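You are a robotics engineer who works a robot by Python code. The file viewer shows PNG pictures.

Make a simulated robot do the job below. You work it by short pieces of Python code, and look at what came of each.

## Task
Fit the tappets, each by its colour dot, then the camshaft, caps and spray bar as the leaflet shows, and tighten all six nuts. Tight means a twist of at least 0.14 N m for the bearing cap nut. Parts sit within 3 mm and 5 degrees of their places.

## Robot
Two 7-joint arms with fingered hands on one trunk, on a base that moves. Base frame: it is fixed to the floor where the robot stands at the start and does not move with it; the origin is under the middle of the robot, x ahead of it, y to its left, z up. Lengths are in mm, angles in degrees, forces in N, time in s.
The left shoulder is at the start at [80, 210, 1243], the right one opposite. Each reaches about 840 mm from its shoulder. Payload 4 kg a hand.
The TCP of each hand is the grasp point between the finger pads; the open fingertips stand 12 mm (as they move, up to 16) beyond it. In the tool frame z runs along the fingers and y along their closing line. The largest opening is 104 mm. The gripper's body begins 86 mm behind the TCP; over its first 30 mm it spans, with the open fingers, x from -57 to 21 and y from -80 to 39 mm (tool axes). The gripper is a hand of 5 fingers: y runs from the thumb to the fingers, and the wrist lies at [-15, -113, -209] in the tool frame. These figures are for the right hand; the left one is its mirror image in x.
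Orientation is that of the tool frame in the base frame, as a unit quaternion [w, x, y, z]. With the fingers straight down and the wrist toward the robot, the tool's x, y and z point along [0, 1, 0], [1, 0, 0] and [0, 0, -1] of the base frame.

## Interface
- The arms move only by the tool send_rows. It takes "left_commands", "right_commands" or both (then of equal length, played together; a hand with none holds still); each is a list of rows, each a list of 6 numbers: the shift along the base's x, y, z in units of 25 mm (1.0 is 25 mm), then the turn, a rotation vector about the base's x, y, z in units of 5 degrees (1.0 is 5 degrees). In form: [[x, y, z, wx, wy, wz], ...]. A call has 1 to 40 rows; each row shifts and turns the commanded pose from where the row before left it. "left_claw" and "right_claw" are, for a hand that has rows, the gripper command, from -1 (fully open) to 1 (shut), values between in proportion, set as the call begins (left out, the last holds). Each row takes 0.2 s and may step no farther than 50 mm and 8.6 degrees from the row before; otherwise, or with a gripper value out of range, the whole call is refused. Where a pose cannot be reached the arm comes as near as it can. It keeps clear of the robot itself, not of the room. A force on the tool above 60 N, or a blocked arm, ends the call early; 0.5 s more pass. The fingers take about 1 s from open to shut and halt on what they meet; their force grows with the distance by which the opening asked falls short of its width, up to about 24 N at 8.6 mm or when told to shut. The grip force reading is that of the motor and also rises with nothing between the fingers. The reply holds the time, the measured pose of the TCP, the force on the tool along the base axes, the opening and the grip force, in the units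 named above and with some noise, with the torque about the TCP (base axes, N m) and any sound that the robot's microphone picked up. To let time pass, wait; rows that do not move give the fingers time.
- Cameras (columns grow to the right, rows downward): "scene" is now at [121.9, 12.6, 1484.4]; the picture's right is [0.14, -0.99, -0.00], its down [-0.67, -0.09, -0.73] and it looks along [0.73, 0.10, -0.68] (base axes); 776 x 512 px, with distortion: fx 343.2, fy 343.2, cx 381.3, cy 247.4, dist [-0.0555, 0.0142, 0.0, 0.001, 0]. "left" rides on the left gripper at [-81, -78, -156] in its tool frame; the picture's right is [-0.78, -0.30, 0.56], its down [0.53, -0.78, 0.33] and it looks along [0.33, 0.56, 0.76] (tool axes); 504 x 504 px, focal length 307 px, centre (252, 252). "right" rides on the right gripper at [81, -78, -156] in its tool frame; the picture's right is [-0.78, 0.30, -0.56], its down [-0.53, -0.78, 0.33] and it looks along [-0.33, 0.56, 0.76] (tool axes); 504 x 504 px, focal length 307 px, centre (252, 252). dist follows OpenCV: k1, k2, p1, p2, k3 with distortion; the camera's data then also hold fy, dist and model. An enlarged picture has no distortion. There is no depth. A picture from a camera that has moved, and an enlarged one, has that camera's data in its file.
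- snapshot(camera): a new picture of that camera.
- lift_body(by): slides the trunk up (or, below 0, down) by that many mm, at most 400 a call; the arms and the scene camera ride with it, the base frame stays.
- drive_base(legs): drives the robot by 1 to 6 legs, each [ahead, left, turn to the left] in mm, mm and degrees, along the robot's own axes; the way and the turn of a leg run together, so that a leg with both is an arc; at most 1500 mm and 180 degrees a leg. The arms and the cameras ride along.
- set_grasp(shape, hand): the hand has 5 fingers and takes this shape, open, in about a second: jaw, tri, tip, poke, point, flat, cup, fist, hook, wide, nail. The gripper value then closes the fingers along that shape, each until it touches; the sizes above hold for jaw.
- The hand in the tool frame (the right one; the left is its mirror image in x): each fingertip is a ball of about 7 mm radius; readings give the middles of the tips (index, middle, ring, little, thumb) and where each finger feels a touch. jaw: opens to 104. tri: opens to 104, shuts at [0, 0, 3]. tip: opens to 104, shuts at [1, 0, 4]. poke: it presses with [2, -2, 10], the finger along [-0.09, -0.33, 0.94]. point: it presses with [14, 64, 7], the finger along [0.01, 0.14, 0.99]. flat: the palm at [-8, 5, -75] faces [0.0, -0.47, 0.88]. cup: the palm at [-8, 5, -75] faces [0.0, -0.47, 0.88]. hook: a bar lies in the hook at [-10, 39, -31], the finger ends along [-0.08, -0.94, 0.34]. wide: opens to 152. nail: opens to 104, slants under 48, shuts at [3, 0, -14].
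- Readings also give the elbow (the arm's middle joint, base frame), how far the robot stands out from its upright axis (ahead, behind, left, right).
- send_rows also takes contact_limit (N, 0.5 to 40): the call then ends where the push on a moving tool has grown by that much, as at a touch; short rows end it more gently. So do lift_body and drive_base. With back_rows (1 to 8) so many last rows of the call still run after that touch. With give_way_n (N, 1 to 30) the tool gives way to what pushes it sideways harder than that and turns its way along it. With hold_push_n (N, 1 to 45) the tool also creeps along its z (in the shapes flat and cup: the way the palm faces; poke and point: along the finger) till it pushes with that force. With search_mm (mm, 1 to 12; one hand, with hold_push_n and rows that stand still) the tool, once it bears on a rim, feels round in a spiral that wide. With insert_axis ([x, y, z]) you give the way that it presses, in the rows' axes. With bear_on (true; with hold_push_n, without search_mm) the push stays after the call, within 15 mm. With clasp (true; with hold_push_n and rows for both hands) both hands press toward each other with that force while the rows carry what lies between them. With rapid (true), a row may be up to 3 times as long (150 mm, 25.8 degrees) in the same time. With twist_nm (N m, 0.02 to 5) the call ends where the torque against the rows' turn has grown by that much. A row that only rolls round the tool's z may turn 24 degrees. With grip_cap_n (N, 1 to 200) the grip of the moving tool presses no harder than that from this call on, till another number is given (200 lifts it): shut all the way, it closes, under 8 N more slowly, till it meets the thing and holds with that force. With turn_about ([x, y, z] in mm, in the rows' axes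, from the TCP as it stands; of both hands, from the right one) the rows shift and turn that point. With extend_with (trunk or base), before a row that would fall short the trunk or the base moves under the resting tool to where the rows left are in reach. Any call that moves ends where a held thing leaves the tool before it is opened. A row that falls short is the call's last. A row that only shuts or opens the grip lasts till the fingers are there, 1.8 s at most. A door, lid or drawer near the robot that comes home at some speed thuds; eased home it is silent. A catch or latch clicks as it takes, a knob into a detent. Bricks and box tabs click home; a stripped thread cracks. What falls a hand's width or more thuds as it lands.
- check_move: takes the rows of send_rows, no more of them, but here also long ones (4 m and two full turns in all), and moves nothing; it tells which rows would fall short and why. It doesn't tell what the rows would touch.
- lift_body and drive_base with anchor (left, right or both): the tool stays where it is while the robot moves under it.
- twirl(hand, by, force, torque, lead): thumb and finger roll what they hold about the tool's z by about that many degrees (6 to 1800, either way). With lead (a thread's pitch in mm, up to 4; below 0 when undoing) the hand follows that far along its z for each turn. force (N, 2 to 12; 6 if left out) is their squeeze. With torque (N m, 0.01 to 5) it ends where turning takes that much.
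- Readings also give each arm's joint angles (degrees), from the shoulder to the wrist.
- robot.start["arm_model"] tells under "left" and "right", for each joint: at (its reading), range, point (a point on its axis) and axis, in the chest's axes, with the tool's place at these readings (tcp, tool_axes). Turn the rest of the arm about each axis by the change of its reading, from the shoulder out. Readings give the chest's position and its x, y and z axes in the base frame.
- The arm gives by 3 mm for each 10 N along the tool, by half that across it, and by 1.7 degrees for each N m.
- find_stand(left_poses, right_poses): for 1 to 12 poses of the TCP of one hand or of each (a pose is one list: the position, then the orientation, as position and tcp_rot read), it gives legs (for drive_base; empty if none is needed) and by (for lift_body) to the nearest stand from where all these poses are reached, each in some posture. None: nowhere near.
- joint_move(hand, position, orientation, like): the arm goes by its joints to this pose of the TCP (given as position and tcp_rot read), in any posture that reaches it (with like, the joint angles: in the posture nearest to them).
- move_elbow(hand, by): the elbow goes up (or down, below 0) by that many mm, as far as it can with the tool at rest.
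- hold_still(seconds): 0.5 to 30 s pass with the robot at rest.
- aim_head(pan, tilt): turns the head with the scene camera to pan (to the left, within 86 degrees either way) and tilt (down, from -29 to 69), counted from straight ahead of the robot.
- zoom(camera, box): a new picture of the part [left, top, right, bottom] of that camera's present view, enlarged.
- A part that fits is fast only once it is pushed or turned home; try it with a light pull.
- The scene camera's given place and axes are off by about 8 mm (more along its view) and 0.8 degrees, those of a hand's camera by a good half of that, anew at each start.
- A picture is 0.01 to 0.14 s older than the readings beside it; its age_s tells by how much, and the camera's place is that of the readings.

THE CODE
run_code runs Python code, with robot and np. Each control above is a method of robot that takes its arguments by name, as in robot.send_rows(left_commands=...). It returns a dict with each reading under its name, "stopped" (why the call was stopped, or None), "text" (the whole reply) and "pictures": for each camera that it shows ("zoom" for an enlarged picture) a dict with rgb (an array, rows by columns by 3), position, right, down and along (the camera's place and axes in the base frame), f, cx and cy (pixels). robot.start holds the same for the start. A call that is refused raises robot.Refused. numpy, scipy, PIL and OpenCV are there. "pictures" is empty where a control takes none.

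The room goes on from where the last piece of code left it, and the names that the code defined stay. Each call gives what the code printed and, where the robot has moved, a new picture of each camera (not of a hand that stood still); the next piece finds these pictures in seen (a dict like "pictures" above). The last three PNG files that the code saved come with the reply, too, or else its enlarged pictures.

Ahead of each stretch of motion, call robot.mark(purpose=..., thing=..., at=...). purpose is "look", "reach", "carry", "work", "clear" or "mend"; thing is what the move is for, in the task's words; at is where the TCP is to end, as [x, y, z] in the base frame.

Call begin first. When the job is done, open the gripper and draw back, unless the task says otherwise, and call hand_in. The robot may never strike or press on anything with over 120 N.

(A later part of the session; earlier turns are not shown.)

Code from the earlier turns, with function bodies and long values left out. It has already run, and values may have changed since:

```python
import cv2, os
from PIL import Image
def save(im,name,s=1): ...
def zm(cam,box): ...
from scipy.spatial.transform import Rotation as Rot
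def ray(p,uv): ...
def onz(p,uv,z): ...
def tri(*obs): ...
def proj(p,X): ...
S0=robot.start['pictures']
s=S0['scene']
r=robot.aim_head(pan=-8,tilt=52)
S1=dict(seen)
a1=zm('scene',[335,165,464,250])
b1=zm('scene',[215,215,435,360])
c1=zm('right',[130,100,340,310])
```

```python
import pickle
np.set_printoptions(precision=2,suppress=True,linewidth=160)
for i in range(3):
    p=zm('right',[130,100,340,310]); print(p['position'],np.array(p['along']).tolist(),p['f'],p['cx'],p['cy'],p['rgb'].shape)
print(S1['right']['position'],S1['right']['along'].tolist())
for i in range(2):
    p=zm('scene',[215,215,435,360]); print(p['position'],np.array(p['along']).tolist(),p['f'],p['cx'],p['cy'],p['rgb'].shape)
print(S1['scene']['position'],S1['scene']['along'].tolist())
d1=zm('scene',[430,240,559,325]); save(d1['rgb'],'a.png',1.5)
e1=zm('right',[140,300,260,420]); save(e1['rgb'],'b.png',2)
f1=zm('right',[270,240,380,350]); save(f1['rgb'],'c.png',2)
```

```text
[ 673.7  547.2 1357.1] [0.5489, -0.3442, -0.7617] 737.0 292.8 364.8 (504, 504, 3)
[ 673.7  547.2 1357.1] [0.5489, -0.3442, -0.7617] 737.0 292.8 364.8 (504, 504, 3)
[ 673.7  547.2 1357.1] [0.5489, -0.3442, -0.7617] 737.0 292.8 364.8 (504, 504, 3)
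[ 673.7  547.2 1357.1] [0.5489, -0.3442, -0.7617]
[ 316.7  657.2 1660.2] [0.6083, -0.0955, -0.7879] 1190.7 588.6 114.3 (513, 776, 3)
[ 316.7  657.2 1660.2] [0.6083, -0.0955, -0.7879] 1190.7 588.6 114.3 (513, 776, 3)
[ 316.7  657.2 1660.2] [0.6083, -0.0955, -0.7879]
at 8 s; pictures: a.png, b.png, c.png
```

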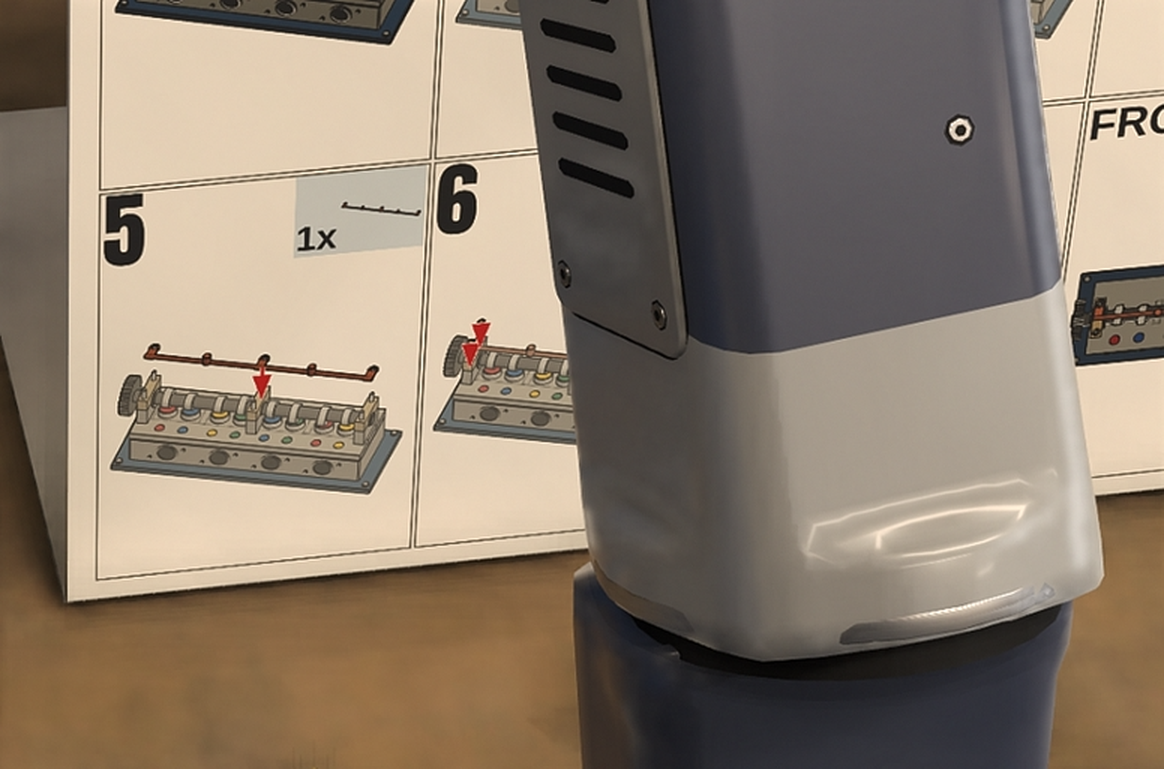

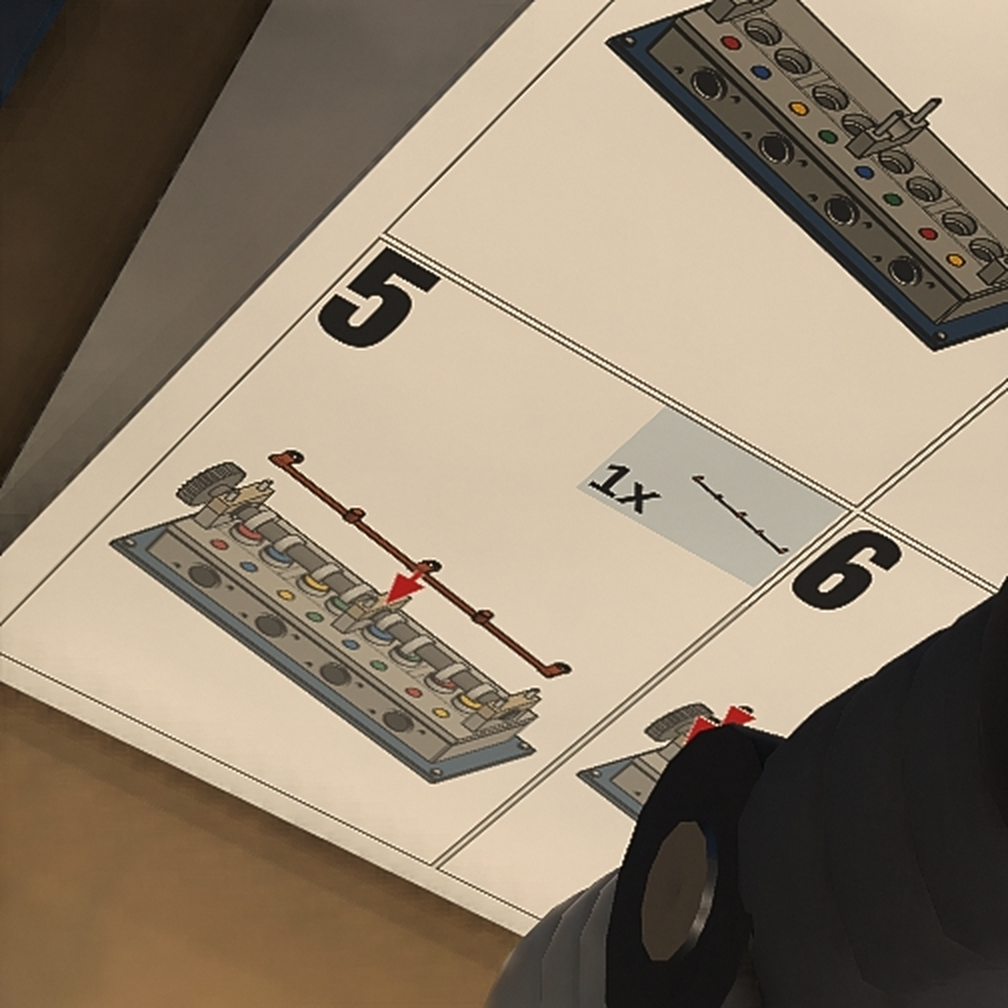

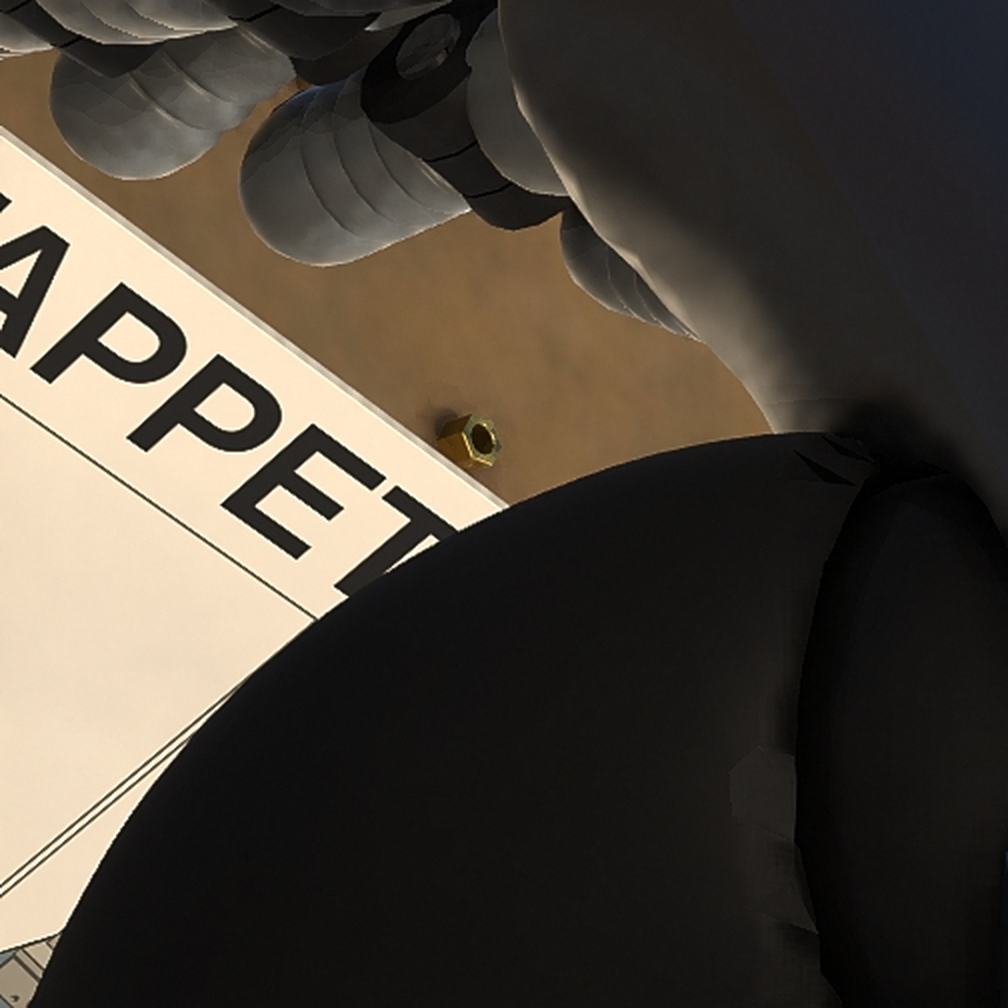

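```python
from scipy.optimize import least_squares
from scipy import ndimage as ndi
OBS=[]   # (cam, viewid, pic(meta), name, uv)
def meta(p): return {k:v for k,v in p.items() if k!='rgb'}
def zbox(cam,uv,half=42):
    W,H=(776,512) if cam=='scene' else (504,504)
    hx,hy=(half*776/512,half) if cam=='scene' else (half,half)
    x0=min(max(uv[0]-hx,0),W-2*hx); y0=min(max(uv[1]-hy,0),H-2*hy)
    return [int(round(x0)),int(round(y0)),int(round(x0+2*hx)),int(round(y0+2*hy))]
def zat(cam,full,uv,half=42):
    p=zm(cam,zbox(cam,uv,half)); p['cam']=cam
    o,d=ray(full,uv)
    return p,proj(p,o+d*500)
def blob(p,uv,thr=None,show=False):
    im=p['rgb'].astype(np.float32)
    lab=cv2.cvtColor(cv2.GaussianBlur(im/255,(0,0),0.8),cv2.COLOR_RGB2LAB)
    u,v=int(uv[0]),int(uv[1])
    c=np.median(lab[max(v-3,0):v+4,max(u-3,0):u+4].reshape(-1,3),0)
    dist=np.linalg.norm((lab-c)*[0.5,1,1],axis=2)
    thr=thr or 0.42*np.hypot(c[1],c[2])
    m=dist<thr
    l,n=ndi.label(m); m=ndi.binary_fill_holes(l==l[v,u])
    cs,_=cv2.findContours(m.astype(np.uint8),cv2.RETR_EXTERNAL,cv2.CHAIN_APPROX_NONE)
    cn=max(cs,key=len)[:,0,:].astype(float)+0.5
    # circle fit on a level plane
    z0=p['position'][2]-500
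    P=np.array([onz(p,q,z0)[:2] for q in cn[::2]])
    f=lambda x:np.hypot(*(P-x[:2]).T)-x[2]
    sol=least_squares(f,[*P.mean(0),P.std()],loss='soft_l1',f_scale=0.1)
    return proj(p,[sol.x[0],sol.x[1],z0]),sol.x[2]/500,np.std(f(sol.x))/sol.x[2]
feat={'scene':{'d1':(263,283),'d2':(279.7,281.5),'d3':(301.5,279.5),'d4':(318.3,278),'d5':(339.3,276),'d6':(355.8,274.5),'d7':(376.5,272.5),'d8':(392.7,271),
 'R1':(385.3,209),'G1':(410.8,206.7),'B1':(416,184.5),'Y1':(433,209)},
 'right':{'d6':(29,238),'d7':(71,262),'d8':(101,280),'R1':(189,177.5),'G1':(223,203),'B1':(252.5,182),'Y1':(246,230),'Y2':(273,206.5),'G2':(213,463),'B2':(254,486)},
 'left':{'d1':(348,286),'d2':(371.5,273),'d3':(403.5,257),'d4':(430,243),'d5':(467,223),'d6':(497,206),'R1':(457,81),'B1':(484,13)}}
for cam in feat:
    for n,uv in feat[cam].items():
        p,q=zat(cam,S1[cam],uv)
        c,rad,e=blob(p,q)
        print(cam,n,c-q,round(rad*1000,2),round(e,3))
        if e<0.04: OBS.append((cam,1,meta(p),n,c))
```

```text
scene d1 [-4.23  1.75] 11.25 0.013
scene d2 [-3.25  1.23] 11.03 0.016
scene d3 [-6.05  1.33] 11.3 0.015
scene d4 [-6.4   0.88] 11.22 0.015
scene d5 [-5.03  1.  ] 10.96 0.015
scene d6 [-4.67  0.56] 11.19 0.019
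scene d7 [-3.09  0.45] 11.18 0.014
scene d8 [-1.97  0.19] 11.39 0.015
scene R1 [ 0.62 -0.37] 16.55 0.018
scene G1 [ 1.52 -0.44] 16.37 0.019
scene B1 [ 0.98 -1.78] 17.86 0.017
scene Y1 [4.96 2.32] 16.76 0.018
right d6 [-0.88  0.85] 19.56 0.007
right d7 [-0.52  2.92] 19.55 0.008
right d8 [3.11 1.12] 19.66 0.008
right R1 [1.54 1.29] 27.79 0.008
right G1 [0.51 0.06] 27.6 0.009
right B1 [ 1.61 -0.76] 29.54 0.01
right Y1 [-0.04  0.48] 27.96 0.009
right Y2 [2.73 2.01] 27.86 0.011
right G2 [14.41  3.2 ] 27.85 0.006
right B2 [ 5.85 -2.31] 27.77 0.007
left d1 [1.76 0.32] 16.65 0.009
left d2 [0.94 3.91] 16.63 0.009
left d3 [ 0.04 -1.42] 16.9 0.009
left d4 [ 2.21 -2.87] 16.74 0.008
left d5 [ 1.21 -0.09] 16.68 0.009
left d6 [7.14 2.6 ] 16.6 0.074
left R1 [-8.55  1.98] 24.31 0.009
left B1 [ -5.09 -10.2 ] 25.47 0.01
at 8 s; pictures: 054_zoom.png, 055_zoom.png, 056_zoom.png
```

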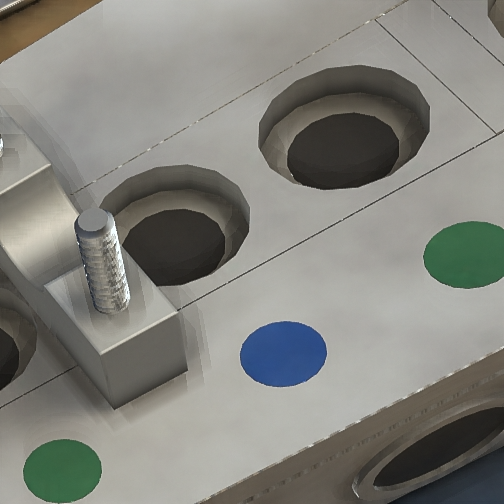

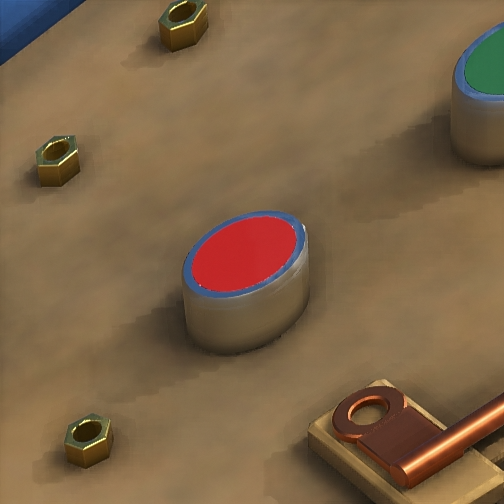

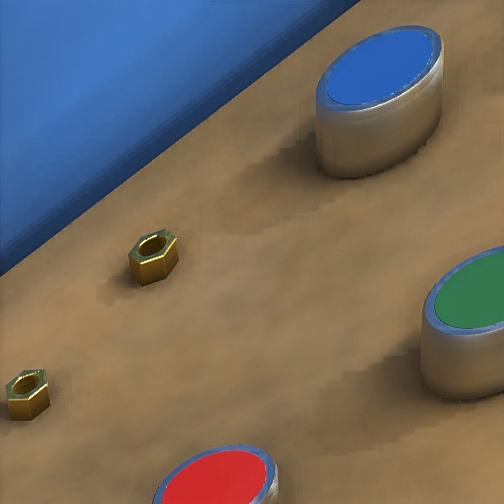

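```python
print(sorted(os.listdir('.'))[:12])
im=Image.open('003_zoom.png'); print(im.info)
def up(p,k=4):
    q=dict(p); q['rgb']=cv2.resize(p['rgb'],None,fx=k,fy=k,interpolation=cv2.INTER_CUBIC)
    for kk in ('f','fy','cx','cy'):
        if kk in q: q[kk]=q[kk]*k
    return q
for cam,n,uv in [('scene','G2',(313.5,281.5)),('scene','B2',(345.5,288)),('left','G2',(295,254)),('left','B2',(345,228.5)),('right','R2',(168,37)),('scene','d1',(124.5,205.5)),('scene','d2',(136.5,207)),('scene','d3',(153,208.5))]:
    p=up(S0[cam]); q=np.array(uv)*4
    c,rad,e=blob(p,q); print(cam,n,c-q,round(rad*1000,2),round(e,3))
    if e<0.08: OBS.append((cam,0,meta(p),n,c))
```

```text
['.link', '.mark', '.new', '.shown', 'a.png', 'b.png', 'c.png', 'now.json', 'pics', 'printed.txt']
Traceback (most recent call last):
  File "code10", line 3, in <module>
    im=Image.open('003_zoom.png'); print(im.info)
FileNotFoundError: [Errno 2] No such file or directory: '003_zoom.png'
at 8 s; pictures: none, as the robot has not moved
```

```python
def up(p,k=4):
    q=dict(p); q['rgb']=cv2.resize(p['rgb'],None,fx=k,fy=k,interpolation=cv2.INTER_CUBIC)
    for kk in ('f','fy','cx','cy'):
        if kk in q: q[kk]=q[kk]*k
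    return q
for cam,n,uv in [('scene','G2',(313.5,281.5)),('scene','B2',(345.5,288)),('left','G2',(295,254)),('left','B2',(345,228.5)),('right','R2',(168,37)),('scene','d1',(124.5,205.5)),('scene','d2',(136.5,207)),('scene','d3',(153,208.5))]:
    p=up(S0[cam]); q=np.array(uv)*4
    try:
        c,rad,e=blob(p,q); print(cam,n,c-q,round(rad*1000,2),round(e,3))
        if e<0.08: OBS.append((cam,0,meta(p),n,c))
    except Exception as ex: print(n,ex)
CAL={c:np.zeros(6) for c in ('scene','left','right')}
def fix(p,cam,d=None):
    d=CAL[cam] if d is None else d
    M=np.stack([p['right'],p['down'],p['along']],1)
    U,_,Vt=np.linalg.svd(M); M=U@Vt
    q=dict(p); q['position']=np.array(p['position'])+M@d[:3]
    M=M@Rot.from_rotvec(np.radians(d[3:])).as_matrix()
    q['right'],q['down'],q['along']=M.T
    return q
PTS={}
GROUPS={'dots':['d%d'%i for i in range(1,9)],'taps':['R1','R2','G1','G2','B1','B2','Y1','Y2']}
def bundle(verbose=True,extra=None):
    names=sorted({o[3] for o in OBS})
    views=sorted({(o[0],o[1]) for o in OBS})
    X0=[]
    for n in names:
        ob=[(fix(o[2],o[0]),o[4]) for o in OBS if o[3]==n]
        X0.append(PTS[n] if n in PTS else (tri(*ob)[0] if len(ob)>1 else onz(*ob[0],845)))
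    cams=['scene','left','right']
    nv=len(views)
    def unpack(x):
        return {c:x[6*i:6*i+6] for i,c in enumerate(cams)},{v:x[18+6*i:24+6*i] for i,v in enumerate(views)},{n:x[18+6*nv+3*i:21+6*nv+3*i] for i,n in enumerate(names)}
    def res(x,parts=False):
        C,V,P=unpack(x); r=[]
        for cam,v,p,n,uv in OBS:
            q=fix(p,cam,C[cam]+V[(cam,v)])
            r+=list((proj(q,P[n])-uv)/p['f']/0.0004)
        no=len(r)
        for c in cams:
            s=np.array([5,5,8,.5,.5,.5]) if c=='scene' else np.array([3,3,4,.3,.3,.3])
            r+=list(C[c]/s)
        for v in views: r+=list(V[v]/np.array([.4,.4,.4,.06,.06,.06]))
        for g in GROUPS.values():
            zs=np.array([P[n][2] for n in g if n in P])
            if len(zs): r+=list((zs-zs.mean())/0.15)
        if extra: r+=list(extra(C,P))
        return np.array(r)
    x0=np.concatenate([CAL[c] for c in cams]+[np.zeros(6*nv)]+X0)
    sol=least_squares(res,x0,loss='soft_l1',f_scale=2.0,x_scale='jac')
    C,V,P=unpack(sol.x); CAL.update(C); PTS.update(P)
    cov=np.linalg.pinv(sol.jac.T@sol.jac); sd=np.sqrt(np.diag(cov))
    if verbose:
        for i,c in enumerate(cams): print(c,C[c],'+-',sd[6*i:6*i+6])
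        for i,n in enumerate(names): print(n,P[n],'+-',sd[18+6*nv+3*i:21+6*nv+3*i])
        r=res(sol.x)[:2*len(OBS)].reshape(-1,2)
        print('rms',np.sqrt((r**2).mean()),[(o[0],o[1],o[3],round(float(np.hypot(*e)),1)) for o,e in zip(OBS,r) if np.hypot(*e)>2.5])
        print({v:V[v].round(2).tolist() for v in views})
    return V
V=bundle()
```

```text
scene G2 [0.86 0.1 ] 20.16 0.02
scene B2 [-0.49  0.02] 18.77 0.025
left G2 [-6.86  1.74] 34.88 0.014
left B2 [-0.52 -0.85] 34.77 0.011
right R2 [5.68 0.03] 42.82 0.017
scene d1 [0.11 0.08] 14.2 0.082
scene d2 [ 2.62 -0.56] 11.1 0.054
scene d3 [-0.48  0.97] 15.65 0.094
scene [ 1.05  1.4  -9.93  0.45  0.4   0.51] +- [2.63 2.7  3.05 0.17 0.13 0.09]
left [-0.05  3.31 -0.5   0.02  0.01  0.27] +- [2.16 2.36 2.87 0.17 0.19 0.13]
right [ 2.33 -1.94  5.07 -0.1  -0.18 -0.02] +- [2.51 2.16 2.86 0.14 0.21 0.13]
B1 [1214.4   378.38  848.56] +- [3.56 2.93 2.76]
B2 [653.84 169.84 848.55] +- [2.53 2.27 2.76]
G1 [1106.72  421.32  848.56] +- [3.14 2.72 2.76]
G2 [664.42 253.12 848.56] +- [2.53 2.29 2.75]
R1 [1109.87  508.49  848.56] +- [3.16 2.66 2.76]
R2 [950.02   0.4  848.56] +- [4.06 2.84 2.76]
Y1 [1081.33  349.    848.56] +- [3.05 2.75 2.76]
Y2 [1189.35  304.64  848.56] +- [3.47 3.   2.76]
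d1 [836.74 885.41 908.15] +- [2.67 2.39 3.  ]
d2 [834.54 841.37 908.14] +- [2.66 2.38 3.  ]
d3 [831.68 785.37 908.15] +- [2.64 2.37 3.  ]
d4 [829.45 741.34 908.15] +- [2.63 2.39 3.  ]
d5 [826.59 685.25 908.15] +- [2.62 2.43 2.99]
d6 [824.16 641.21 908.15] +- [2.63 2.45 3.  ]
d7 [821.27 585.38 908.15] +- [2.6  2.43 3.  ]
d8 [818.99 541.48 908.15] +- [2.58 2.43 3.  ]
rms 0.16282353287046036 []
{('left', 0): [-0.03, -0.01, 0.03, 0.01, -0.01, 0.01], ('left', 1): [0.03, 0.06, -0.03, -0.01, 0.01, 0.0], ('right', 0): [-0.0, -0.0, -0.0, -0.0, -0.0, -0.0], ('right', 1): [0.04, -0.03, 0.04, -0.0, -0.01, -0.0], ('scene', 0): [0.02, -0.03, -0.01, 0.01, 0.0, 0.0], ('scene', 1): [-0.02, 0.03, -0.01, -0.01, 0.0, 0.0]}
at 8 s; pictures: none, as the robot has not moved
```

```python
def headframe():
    D=np.array([PTS['d%d'%i] for i in range(1,9)])
    c=D.mean(0); u,s_,vt=np.linalg.svd(D[:,:2]-c[:2]); a=vt[0]*np.sign(vt[0][1])
    ey=np.array([a[0],a[1],0]); ex=np.array([a[1],-a[0],0])
    return c,ex,ey
HC,HX,HY=headframe(); print(HC,HX,HY)
def H(x,y,z=0): return HC+x*HX+y*HY+np.array([0,0,z])
def toH(X): X=np.array(X)-HC; return np.array([X@HX,X@HY,X[2]])
def ortho(p,cam,c,z,hx,hy,res=0.25,ex=None,ey=None,grid=10,name=None):
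    # picture: up = ex, left = ey
    ex=np.array([1.,0,0]) if ex is None else ex; ey=np.array([0,1.,0]) if ey is None else ey
    q=fix(p,cam)
    nr,nc=int(2*hx/res),int(2*hy/res)
    a=hx-(np.arange(nr)+.5)*res; b=hy-(np.arange(nc)+.5)*res
    X=np.array([c[0],c[1],z])+a[:,None,None]*ex+b[None,:,None]*ey
    Xc=X-q['position']; 
    if q.get('dist') is None:
        w=Xc@q['along']; uv=np.stack([Xc@q['right']/w*q['f']+q['cx'],Xc@q['down']/w*q['f']+q['cy']],-1)
    else: uv=proj(q,X.reshape(-1,3)).reshape(nr,nc,2)
    im=cv2.remap(p['rgb'],(uv[...,0]-.5).astype(np.float32),(uv[...,1]-.5).astype(np.float32),cv2.INTER_CUBIC)
    if grid:
        ov=im.copy()
        for g in np.arange(-(hx//grid)*grid,hx+1,grid):
            r=int(round((hx-g)/res-.5)); cv2.line(ov,(0,r),(nc,r),(0,255,255) if g else (255,0,255),1); cv2.putText(im,str(int(g)),(2,r-2),0,0.4,(255,255,255),1); cv2.putText(ov,str(int(g)),(2,r-2),0,0.4,(255,255,255),1)
        for g in np.arange(-(hy//grid)*grid,hy+1,grid):
            cc=int(round((hy-g)/res-.5)); cv2.line(ov,(cc,0),(cc,nr),(0,255,255) if g else (255,0,255),1); cv2.putText(im,str(int(g)),(cc+2,12),0,0.4,(255,255,255),1); cv2.putText(ov,str(int(g)),(cc+2,12),0,0.4,(255,255,255),1)
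        im=cv2.addWeighted(im,0.7,ov,0.3,0)
    if name: Image.fromarray(im).save(name)
    return im
ZS1=zm('scene',[228,222,357,307]); ZS2=zm('scene',[305,218,434,303]); ZR1=zm('right',[0,120,180,300]); ZL1=zm('left',[290,150,470,330])
ortho(ZS1,'scene',H(40,110),HC[2],70,130,0.2,HX,HY,name='a.png');
ortho(ZS2,'scene',H(40,-110),HC[2],70,130,0.2,HX,HY,name='b.png');
ortho(ZR1,'right',H(40,-110),HC[2],70,130,0.2,HX,HY,name='c.png');
```

```text
[827.93 713.35 908.15] [ 1.   -0.05  0.  ] [0.05 1.   0.  ]
at 8 s; pictures: a.png, b.png, c.png
```

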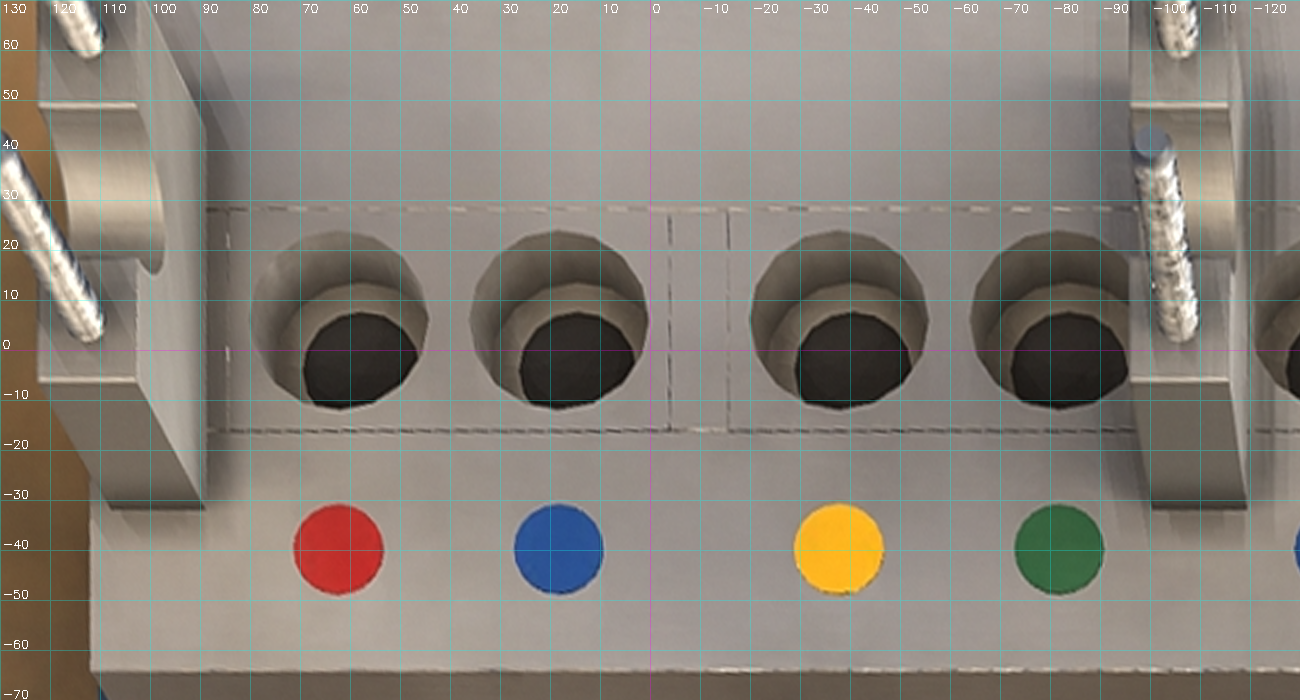

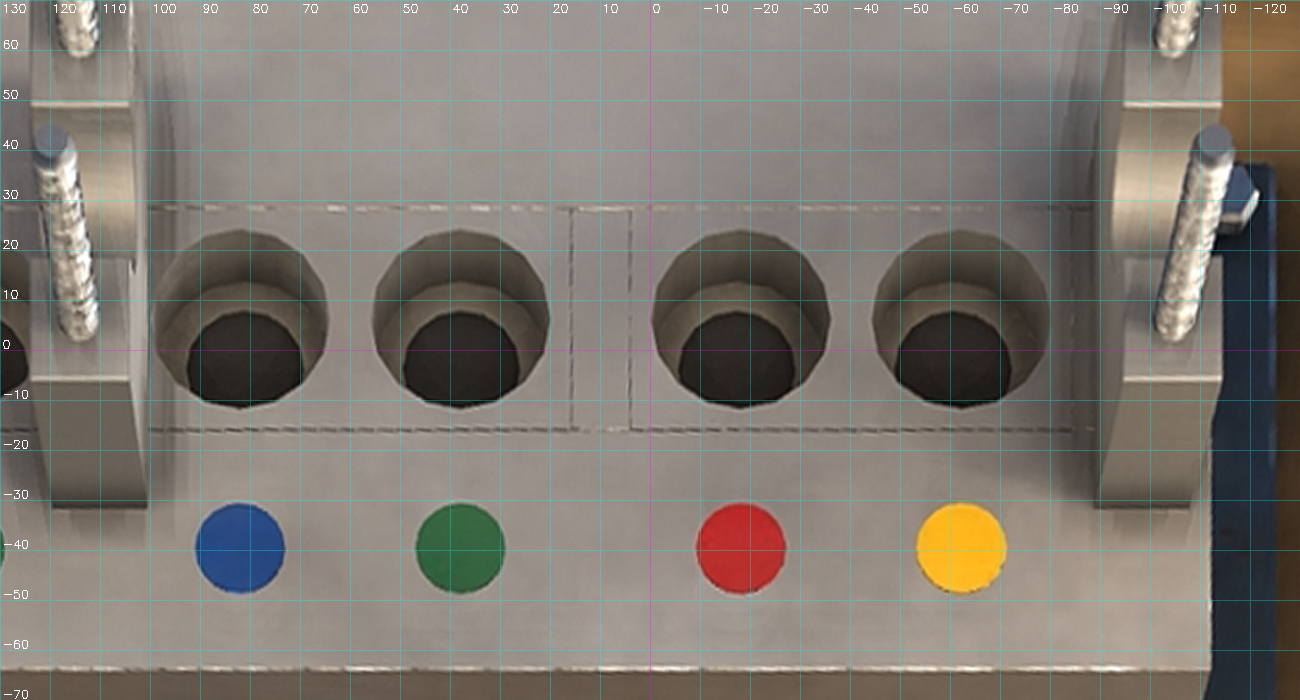

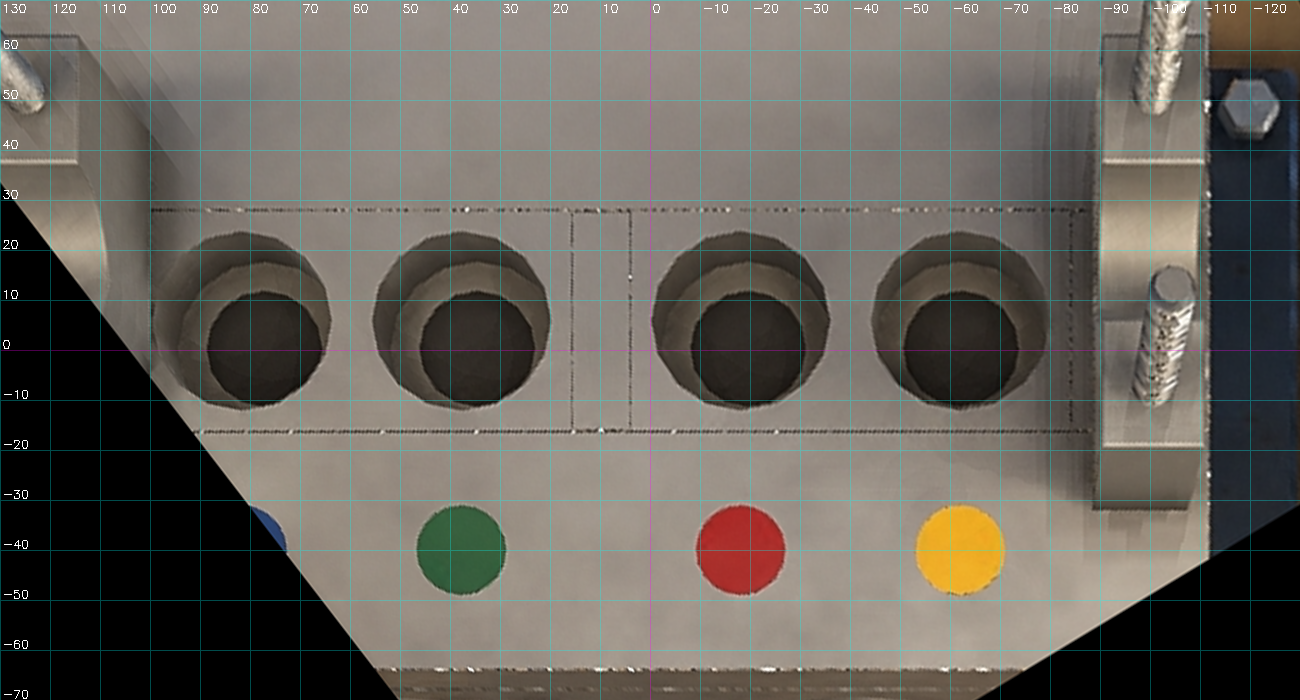

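```python
def warp(p,cam,X):
    q=fix(p,cam); uv=proj(q,X.reshape(-1,3)).reshape(*X.shape[:2],2)
    return cv2.remap(p['rgb'],(uv[...,0]-.5).astype(np.float32),(uv[...,1]-.5).astype(np.float32),cv2.INTER_LINEAR)
def hp(im,s=12):
    g=im.astype(np.float32).mean(2); g=cv2.GaussianBlur(g,(0,0),1.5)-cv2.GaussianBlur(g,(0,0),s); return (g-g.mean())/g.std()
for nm,(pa,ca),(pb,cb),ys,zs in [('wall mid',(S1['scene'],'scene'),(S1['right'],'right'),(-170,60),(0,170)),('wall mid L',(S1['scene'],'scene'),(S1['left'],'left'),(-60,200),(60,200)),('wall right',(S0['scene'],'scene'),(S0['right'],'right'),(-1100,-830),(0,200))]:
    out=[]
    for d in range(420,540,6):
        yy,zz=np.meshgrid(np.arange(*ys,2.),np.arange(*zs,2.))
        X=HC+d*HX+yy[...,None]*HY+zz[...,None]*np.array([0,0,1.])
        out.append((round(float((hp(warp(pa,ca,X))*hp(warp(pb,cb,X))).mean()),2),d))
    print(nm,sorted(out)[-4:])
out=[]
for z in range(805,835,2):
    xx,yy=np.meshgrid(np.arange(250,420,1.5),np.arange(-40,230,1.5))
    X=H(0,0,z-HC[2])+xx[...,None]*HX+yy[...,None]*HY
    out.append((round(float((hp(warp(S1['scene'],'scene',X))*hp(warp(S1['left'],'left',X))).mean()),2),z))
print('table',sorted(out)[-4:])
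F=lambda p,c:fix(p,c)
print('leaf TL',tri((F(s,'scene'),(261.3,149.8)),(F(S0['left'],'left'),(74,152)),(F(S1['scene'],'scene'),(438,200.7)),(F(S1['right'],'right'),(257,244))))
print('leaf TR',tri((F(s,'scene'),(425.3,162.3)),(F(S1['scene'],'scene'),(599,188.5))))
print('leaf BL',tri((F(S1['scene'],'scene'),(437.5,307)),(F(S1['right'],'right'),(131,376))))
print('leaf BR',tri((F(s,'scene'),(413,281.5)),(F(S0['left'],'left'),(430,139)),(F(S0['right'],'right'),(60,128))))
print('leaf backL',tri((F(S1['scene'],'scene'),(424.5,253)),(F(S1['right'],'right'),(186,276.5))))
ortho(S1['scene'],'scene',H(100,-100),820,380,650,1.0,HX,HY,grid=50,name='a.png');
ortho(S0['right'],'right',H(200,-700),820,280,300,0.7,HX,HY,grid=50,name='b.png');
ortho(S1['right'],'right',H(250,-350),820,220,400,0.6,HX,HY,grid=50,name='c.png');
```

```text
wall mid [(0.08, 480), (0.08, 486), (0.08, 492), (0.08, 498)]
wall mid L [(0.14, 438), (0.14, 444), (0.14, 456), (0.15, 450)]
wall right [(0.09, 444), (0.1, 432), (0.11, 420), (0.11, 426)]
table [(0.96, 821), (0.96, 823), (0.96, 825), (0.96, 827)]
leaf TL (array([ 883.07,  422.24, 1086.53]), [1.1, 3.4, 1.3, 1.2])
leaf TR (array([ 859.92,    1.27, 1089.81]), [0.9, 0.9])
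leaf BL (array([733.49, 429.4 , 830.18]), [0.1, 0.1])
leaf BR (array([712.27,   9.66, 828.29]), [3.9, 2.5, 1.5])
leaf backL (array([924.88, 418.35, 825.24]), [0.3, 0.3])
at 8 s; pictures: a.png, b.png, c.png
```

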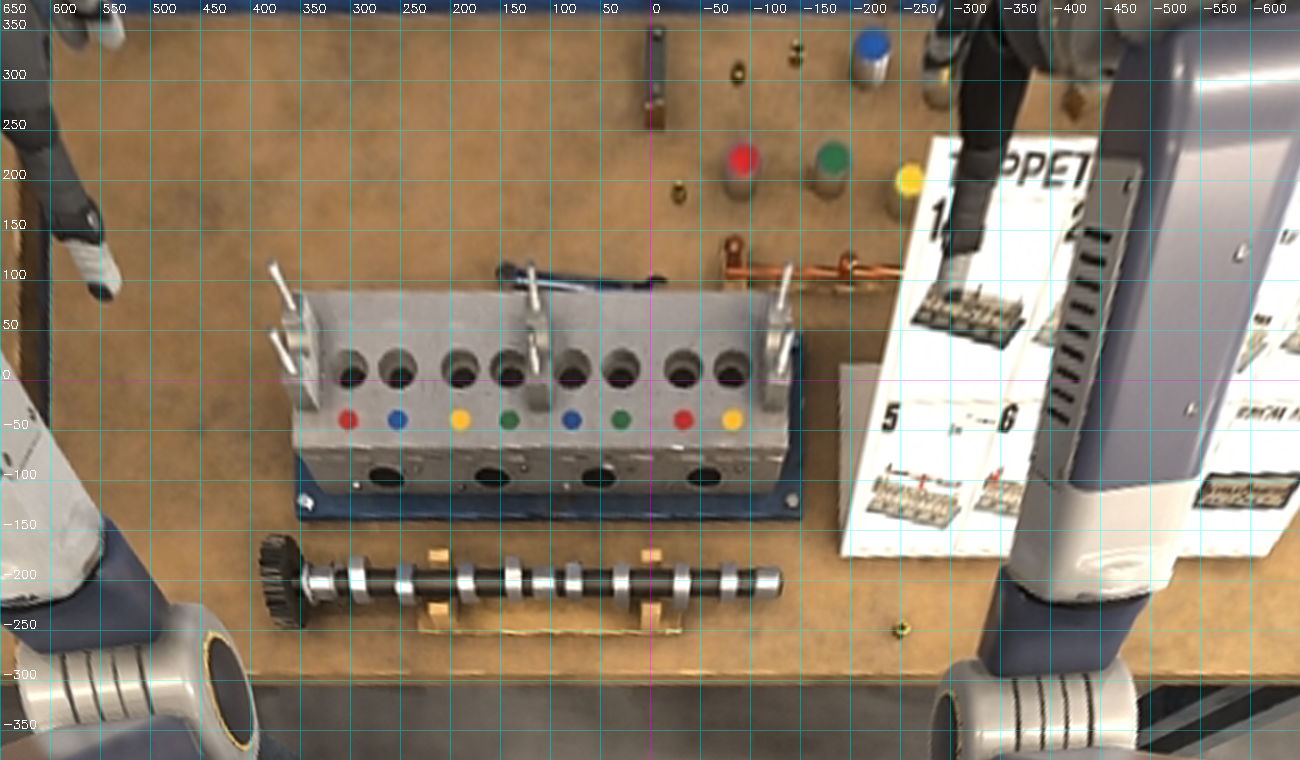

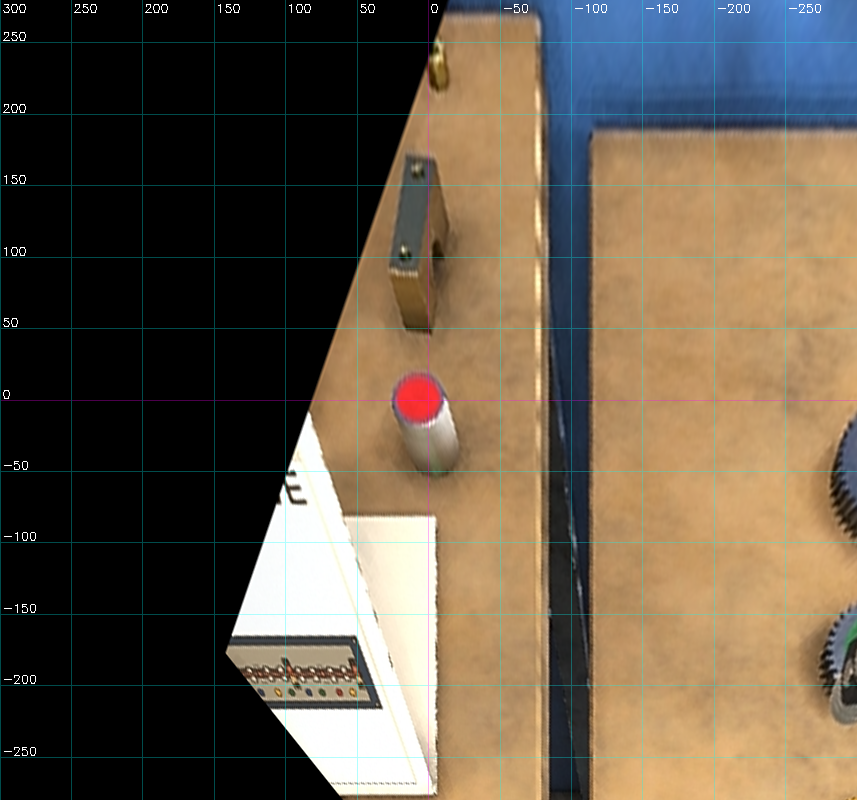

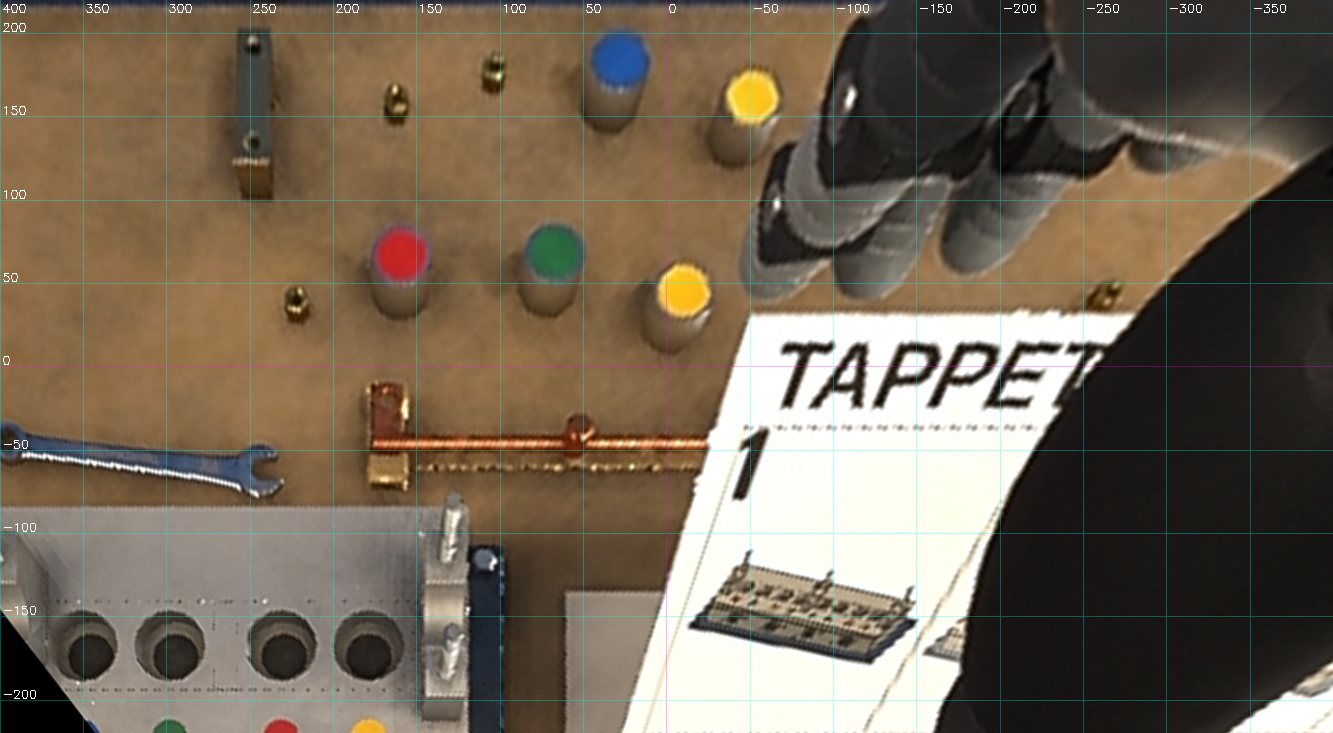

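```python
ZC=zm('scene',[455,160,584,245]); save(ZC['rgb'],'a.png',1.5)
ZK1=zm('scene',[215,290,344,375]); ZK2=zm('scene',[305,282,434,367]); ZKL=zm('left',[324,280,504,460]); ZKR=zm('right',[0,320,180,500])
robot.mark(purpose='look',thing='room between base and table',at=[750,465,1202])
r=robot.aim_head(pan=-8,tilt=69); print(r['stopped'])
```

```text
None
at 9 s; pictures: scene, a.png
```

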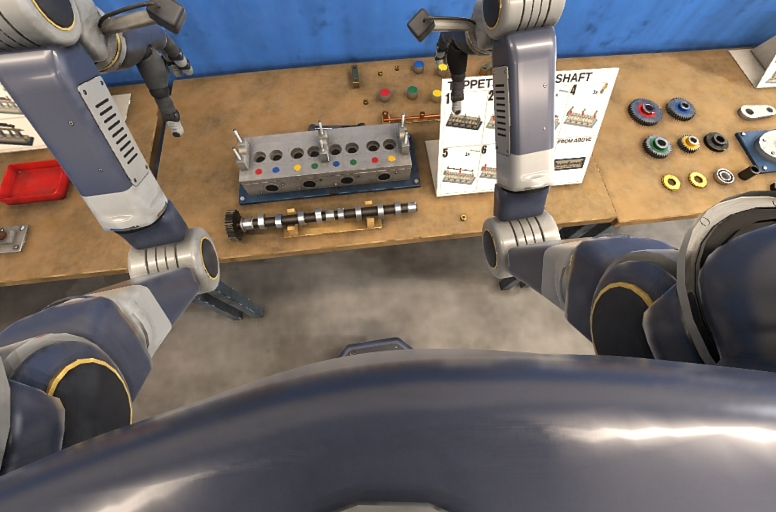

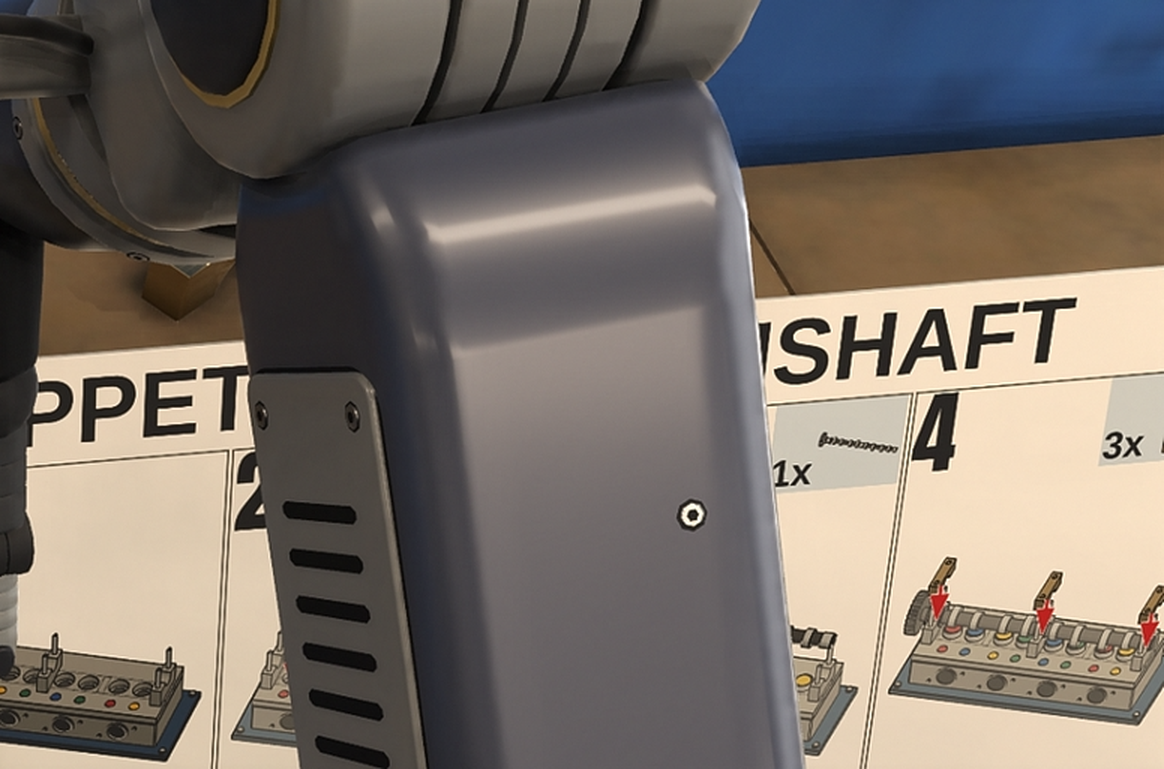

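```python
ST=r
def q2R(q): return Rot.from_quat([q[1],q[2],q[3],q[0]])
def R2q(R): x=R.as_quat(); return [x[3],x[0],x[1],x[2]]
RD=Rot.from_matrix(np.array([[0,1,0],[1,0,0],[0,0,-1.]]))
def pose(h,st=None):
    st=st or ST
    return np.array(st[h+'_position'],float),q2R(st[h+'_tcp_rot'])
def rowsto(p0,R0,wps):
    out=[]
    for p,R in wps:
        out.append([*((np.array(p)-p0)/25),*(np.degrees((R*R0.inv()).as_rotvec())/5)]); p0=np.array(p); R0=R
    return [[float(v) for v in r_] for r_ in out]
p0,R0=pose('right')
Rb=Rot.from_euler('y',60,degrees=True)*RD  # fingers pointing back and down
wps=[([650,600,950],RD),([560,670,850],Rb)]+[([x,670,850],Rb) for x in range(540,200,-20)]
c=robot.check_move(right_commands=rowsto(p0,R0,wps)); print(c['text'])
```

```text
every row is in reach
right fingertips at the last pose, as now bent (base frame): [[244.0, 676.0, 798.0], [244.0, 659.0, 796.0], [248.0, 642.0, 798.0], [263.0, 627.0, 810.0], [187.0, 670.0, 900.0]]
at 9 s; pictures: scene
```

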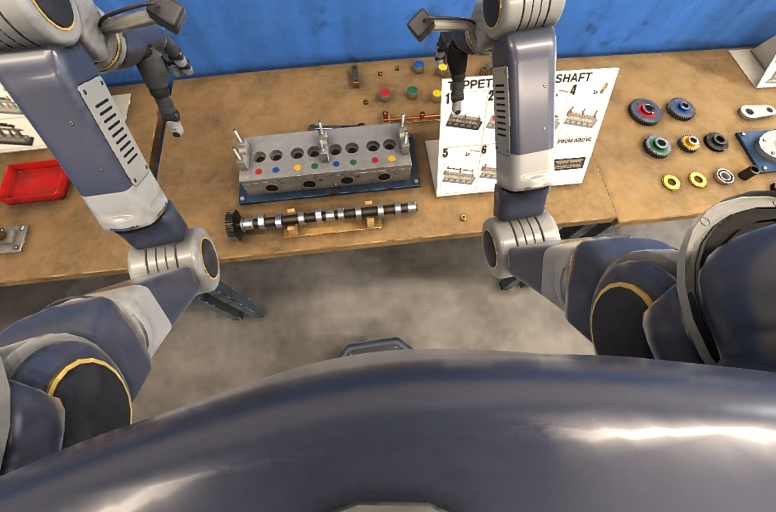

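```python
for z in (850,1000,1150,1300):
    wps=[([650,600,1100],RD),([560,670,z],Rb)]+[([x,670,z],Rb) for x in range(540,20,-20)]
    c=robot.check_move(right_commands=rowsto(p0,R0,wps)); print(z,c['text'][:700])
```

```text
850 right hand would fall short: row 21, 22, 23, 24, 25, 26, 27, 28 (row 21: the arm would meet the robot's body; short by 6.0 mm and 0.0 degrees; no clear posture reaches the last pose from here; it does with the base 200.0 mm ahead and 0.0 to the left; with extend_with the robot looks for a place from which the rows are in reach)
right fingertips at the last pose, as now bent (base frame): [[64.0, 676.0, 798.0], [64.0, 659.0, 796.0], [68.0, 642.0, 798.0], [83.0, 627.0, 810.0], [7.0, 670.0, 900.0]]
1000 right hand would fall short: row 22, 23, 24, 25, 26, 27, 28 (row 22: the arm would meet the robot's body; short by 21.0 mm and 0.0 degrees; no clear posture reaches the last pose from here; it does with the base 200.0 mm ahead and 0.0 to the left; with extend_with the robot looks for a place from which the rows are in reach)
right fingertips at the last pose, as now bent (base frame): [[64.0, 676.0, 948.0], [64.0, 659.0, 946.0], [68.0, 642.0, 948.0], [83.0, 627.0, 960.0], [7.0, 670.0, 1050.0]]
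1150 right hand would fall short: row 22, 23, 24, 25, 26, 27, 28 (row 22: the arm would meet the robot's body; short by 21.0 mm and 0.0 degrees; no clear posture reaches the last pose from here; it does with the base 0.0 mm ahead and 100.0 to the left; with extend_with the robot looks for a place from which the rows are in reach)
right fingertips at the last pose, as now bent (base frame): [[64.0, 676.0, 1098.0], [64.0, 659.0, 1096.0], [68.0, 642.0, 1098.0], [83.0, 627.0, 1110.0], [7.0, 670.0, 1200.0]]
1300 right hand would fall short: row 18, 19, 20, 21, 22, 23, 24, 25, 26, 27, 28 (row 18: the arm would meet the robot's body; short by 11.0 mm and 0.0 degrees; no clear posture reaches the last pose from here; it does with the base 212.0 mm ahead and 212.0 to the left; with extend_with the robot looks for a place from which the rows are in reach)
right fingertips at the last pose, as now bent (base frame): [[64.0, 676.0, 1248.0], [64.0, 659.0, 1246.0], [68.0, 642.0, 1248.0], [83.0, 627.0, 1260.0], [7.0, 670.0, 1350.0]]
at 9 s; pictures: scene
```

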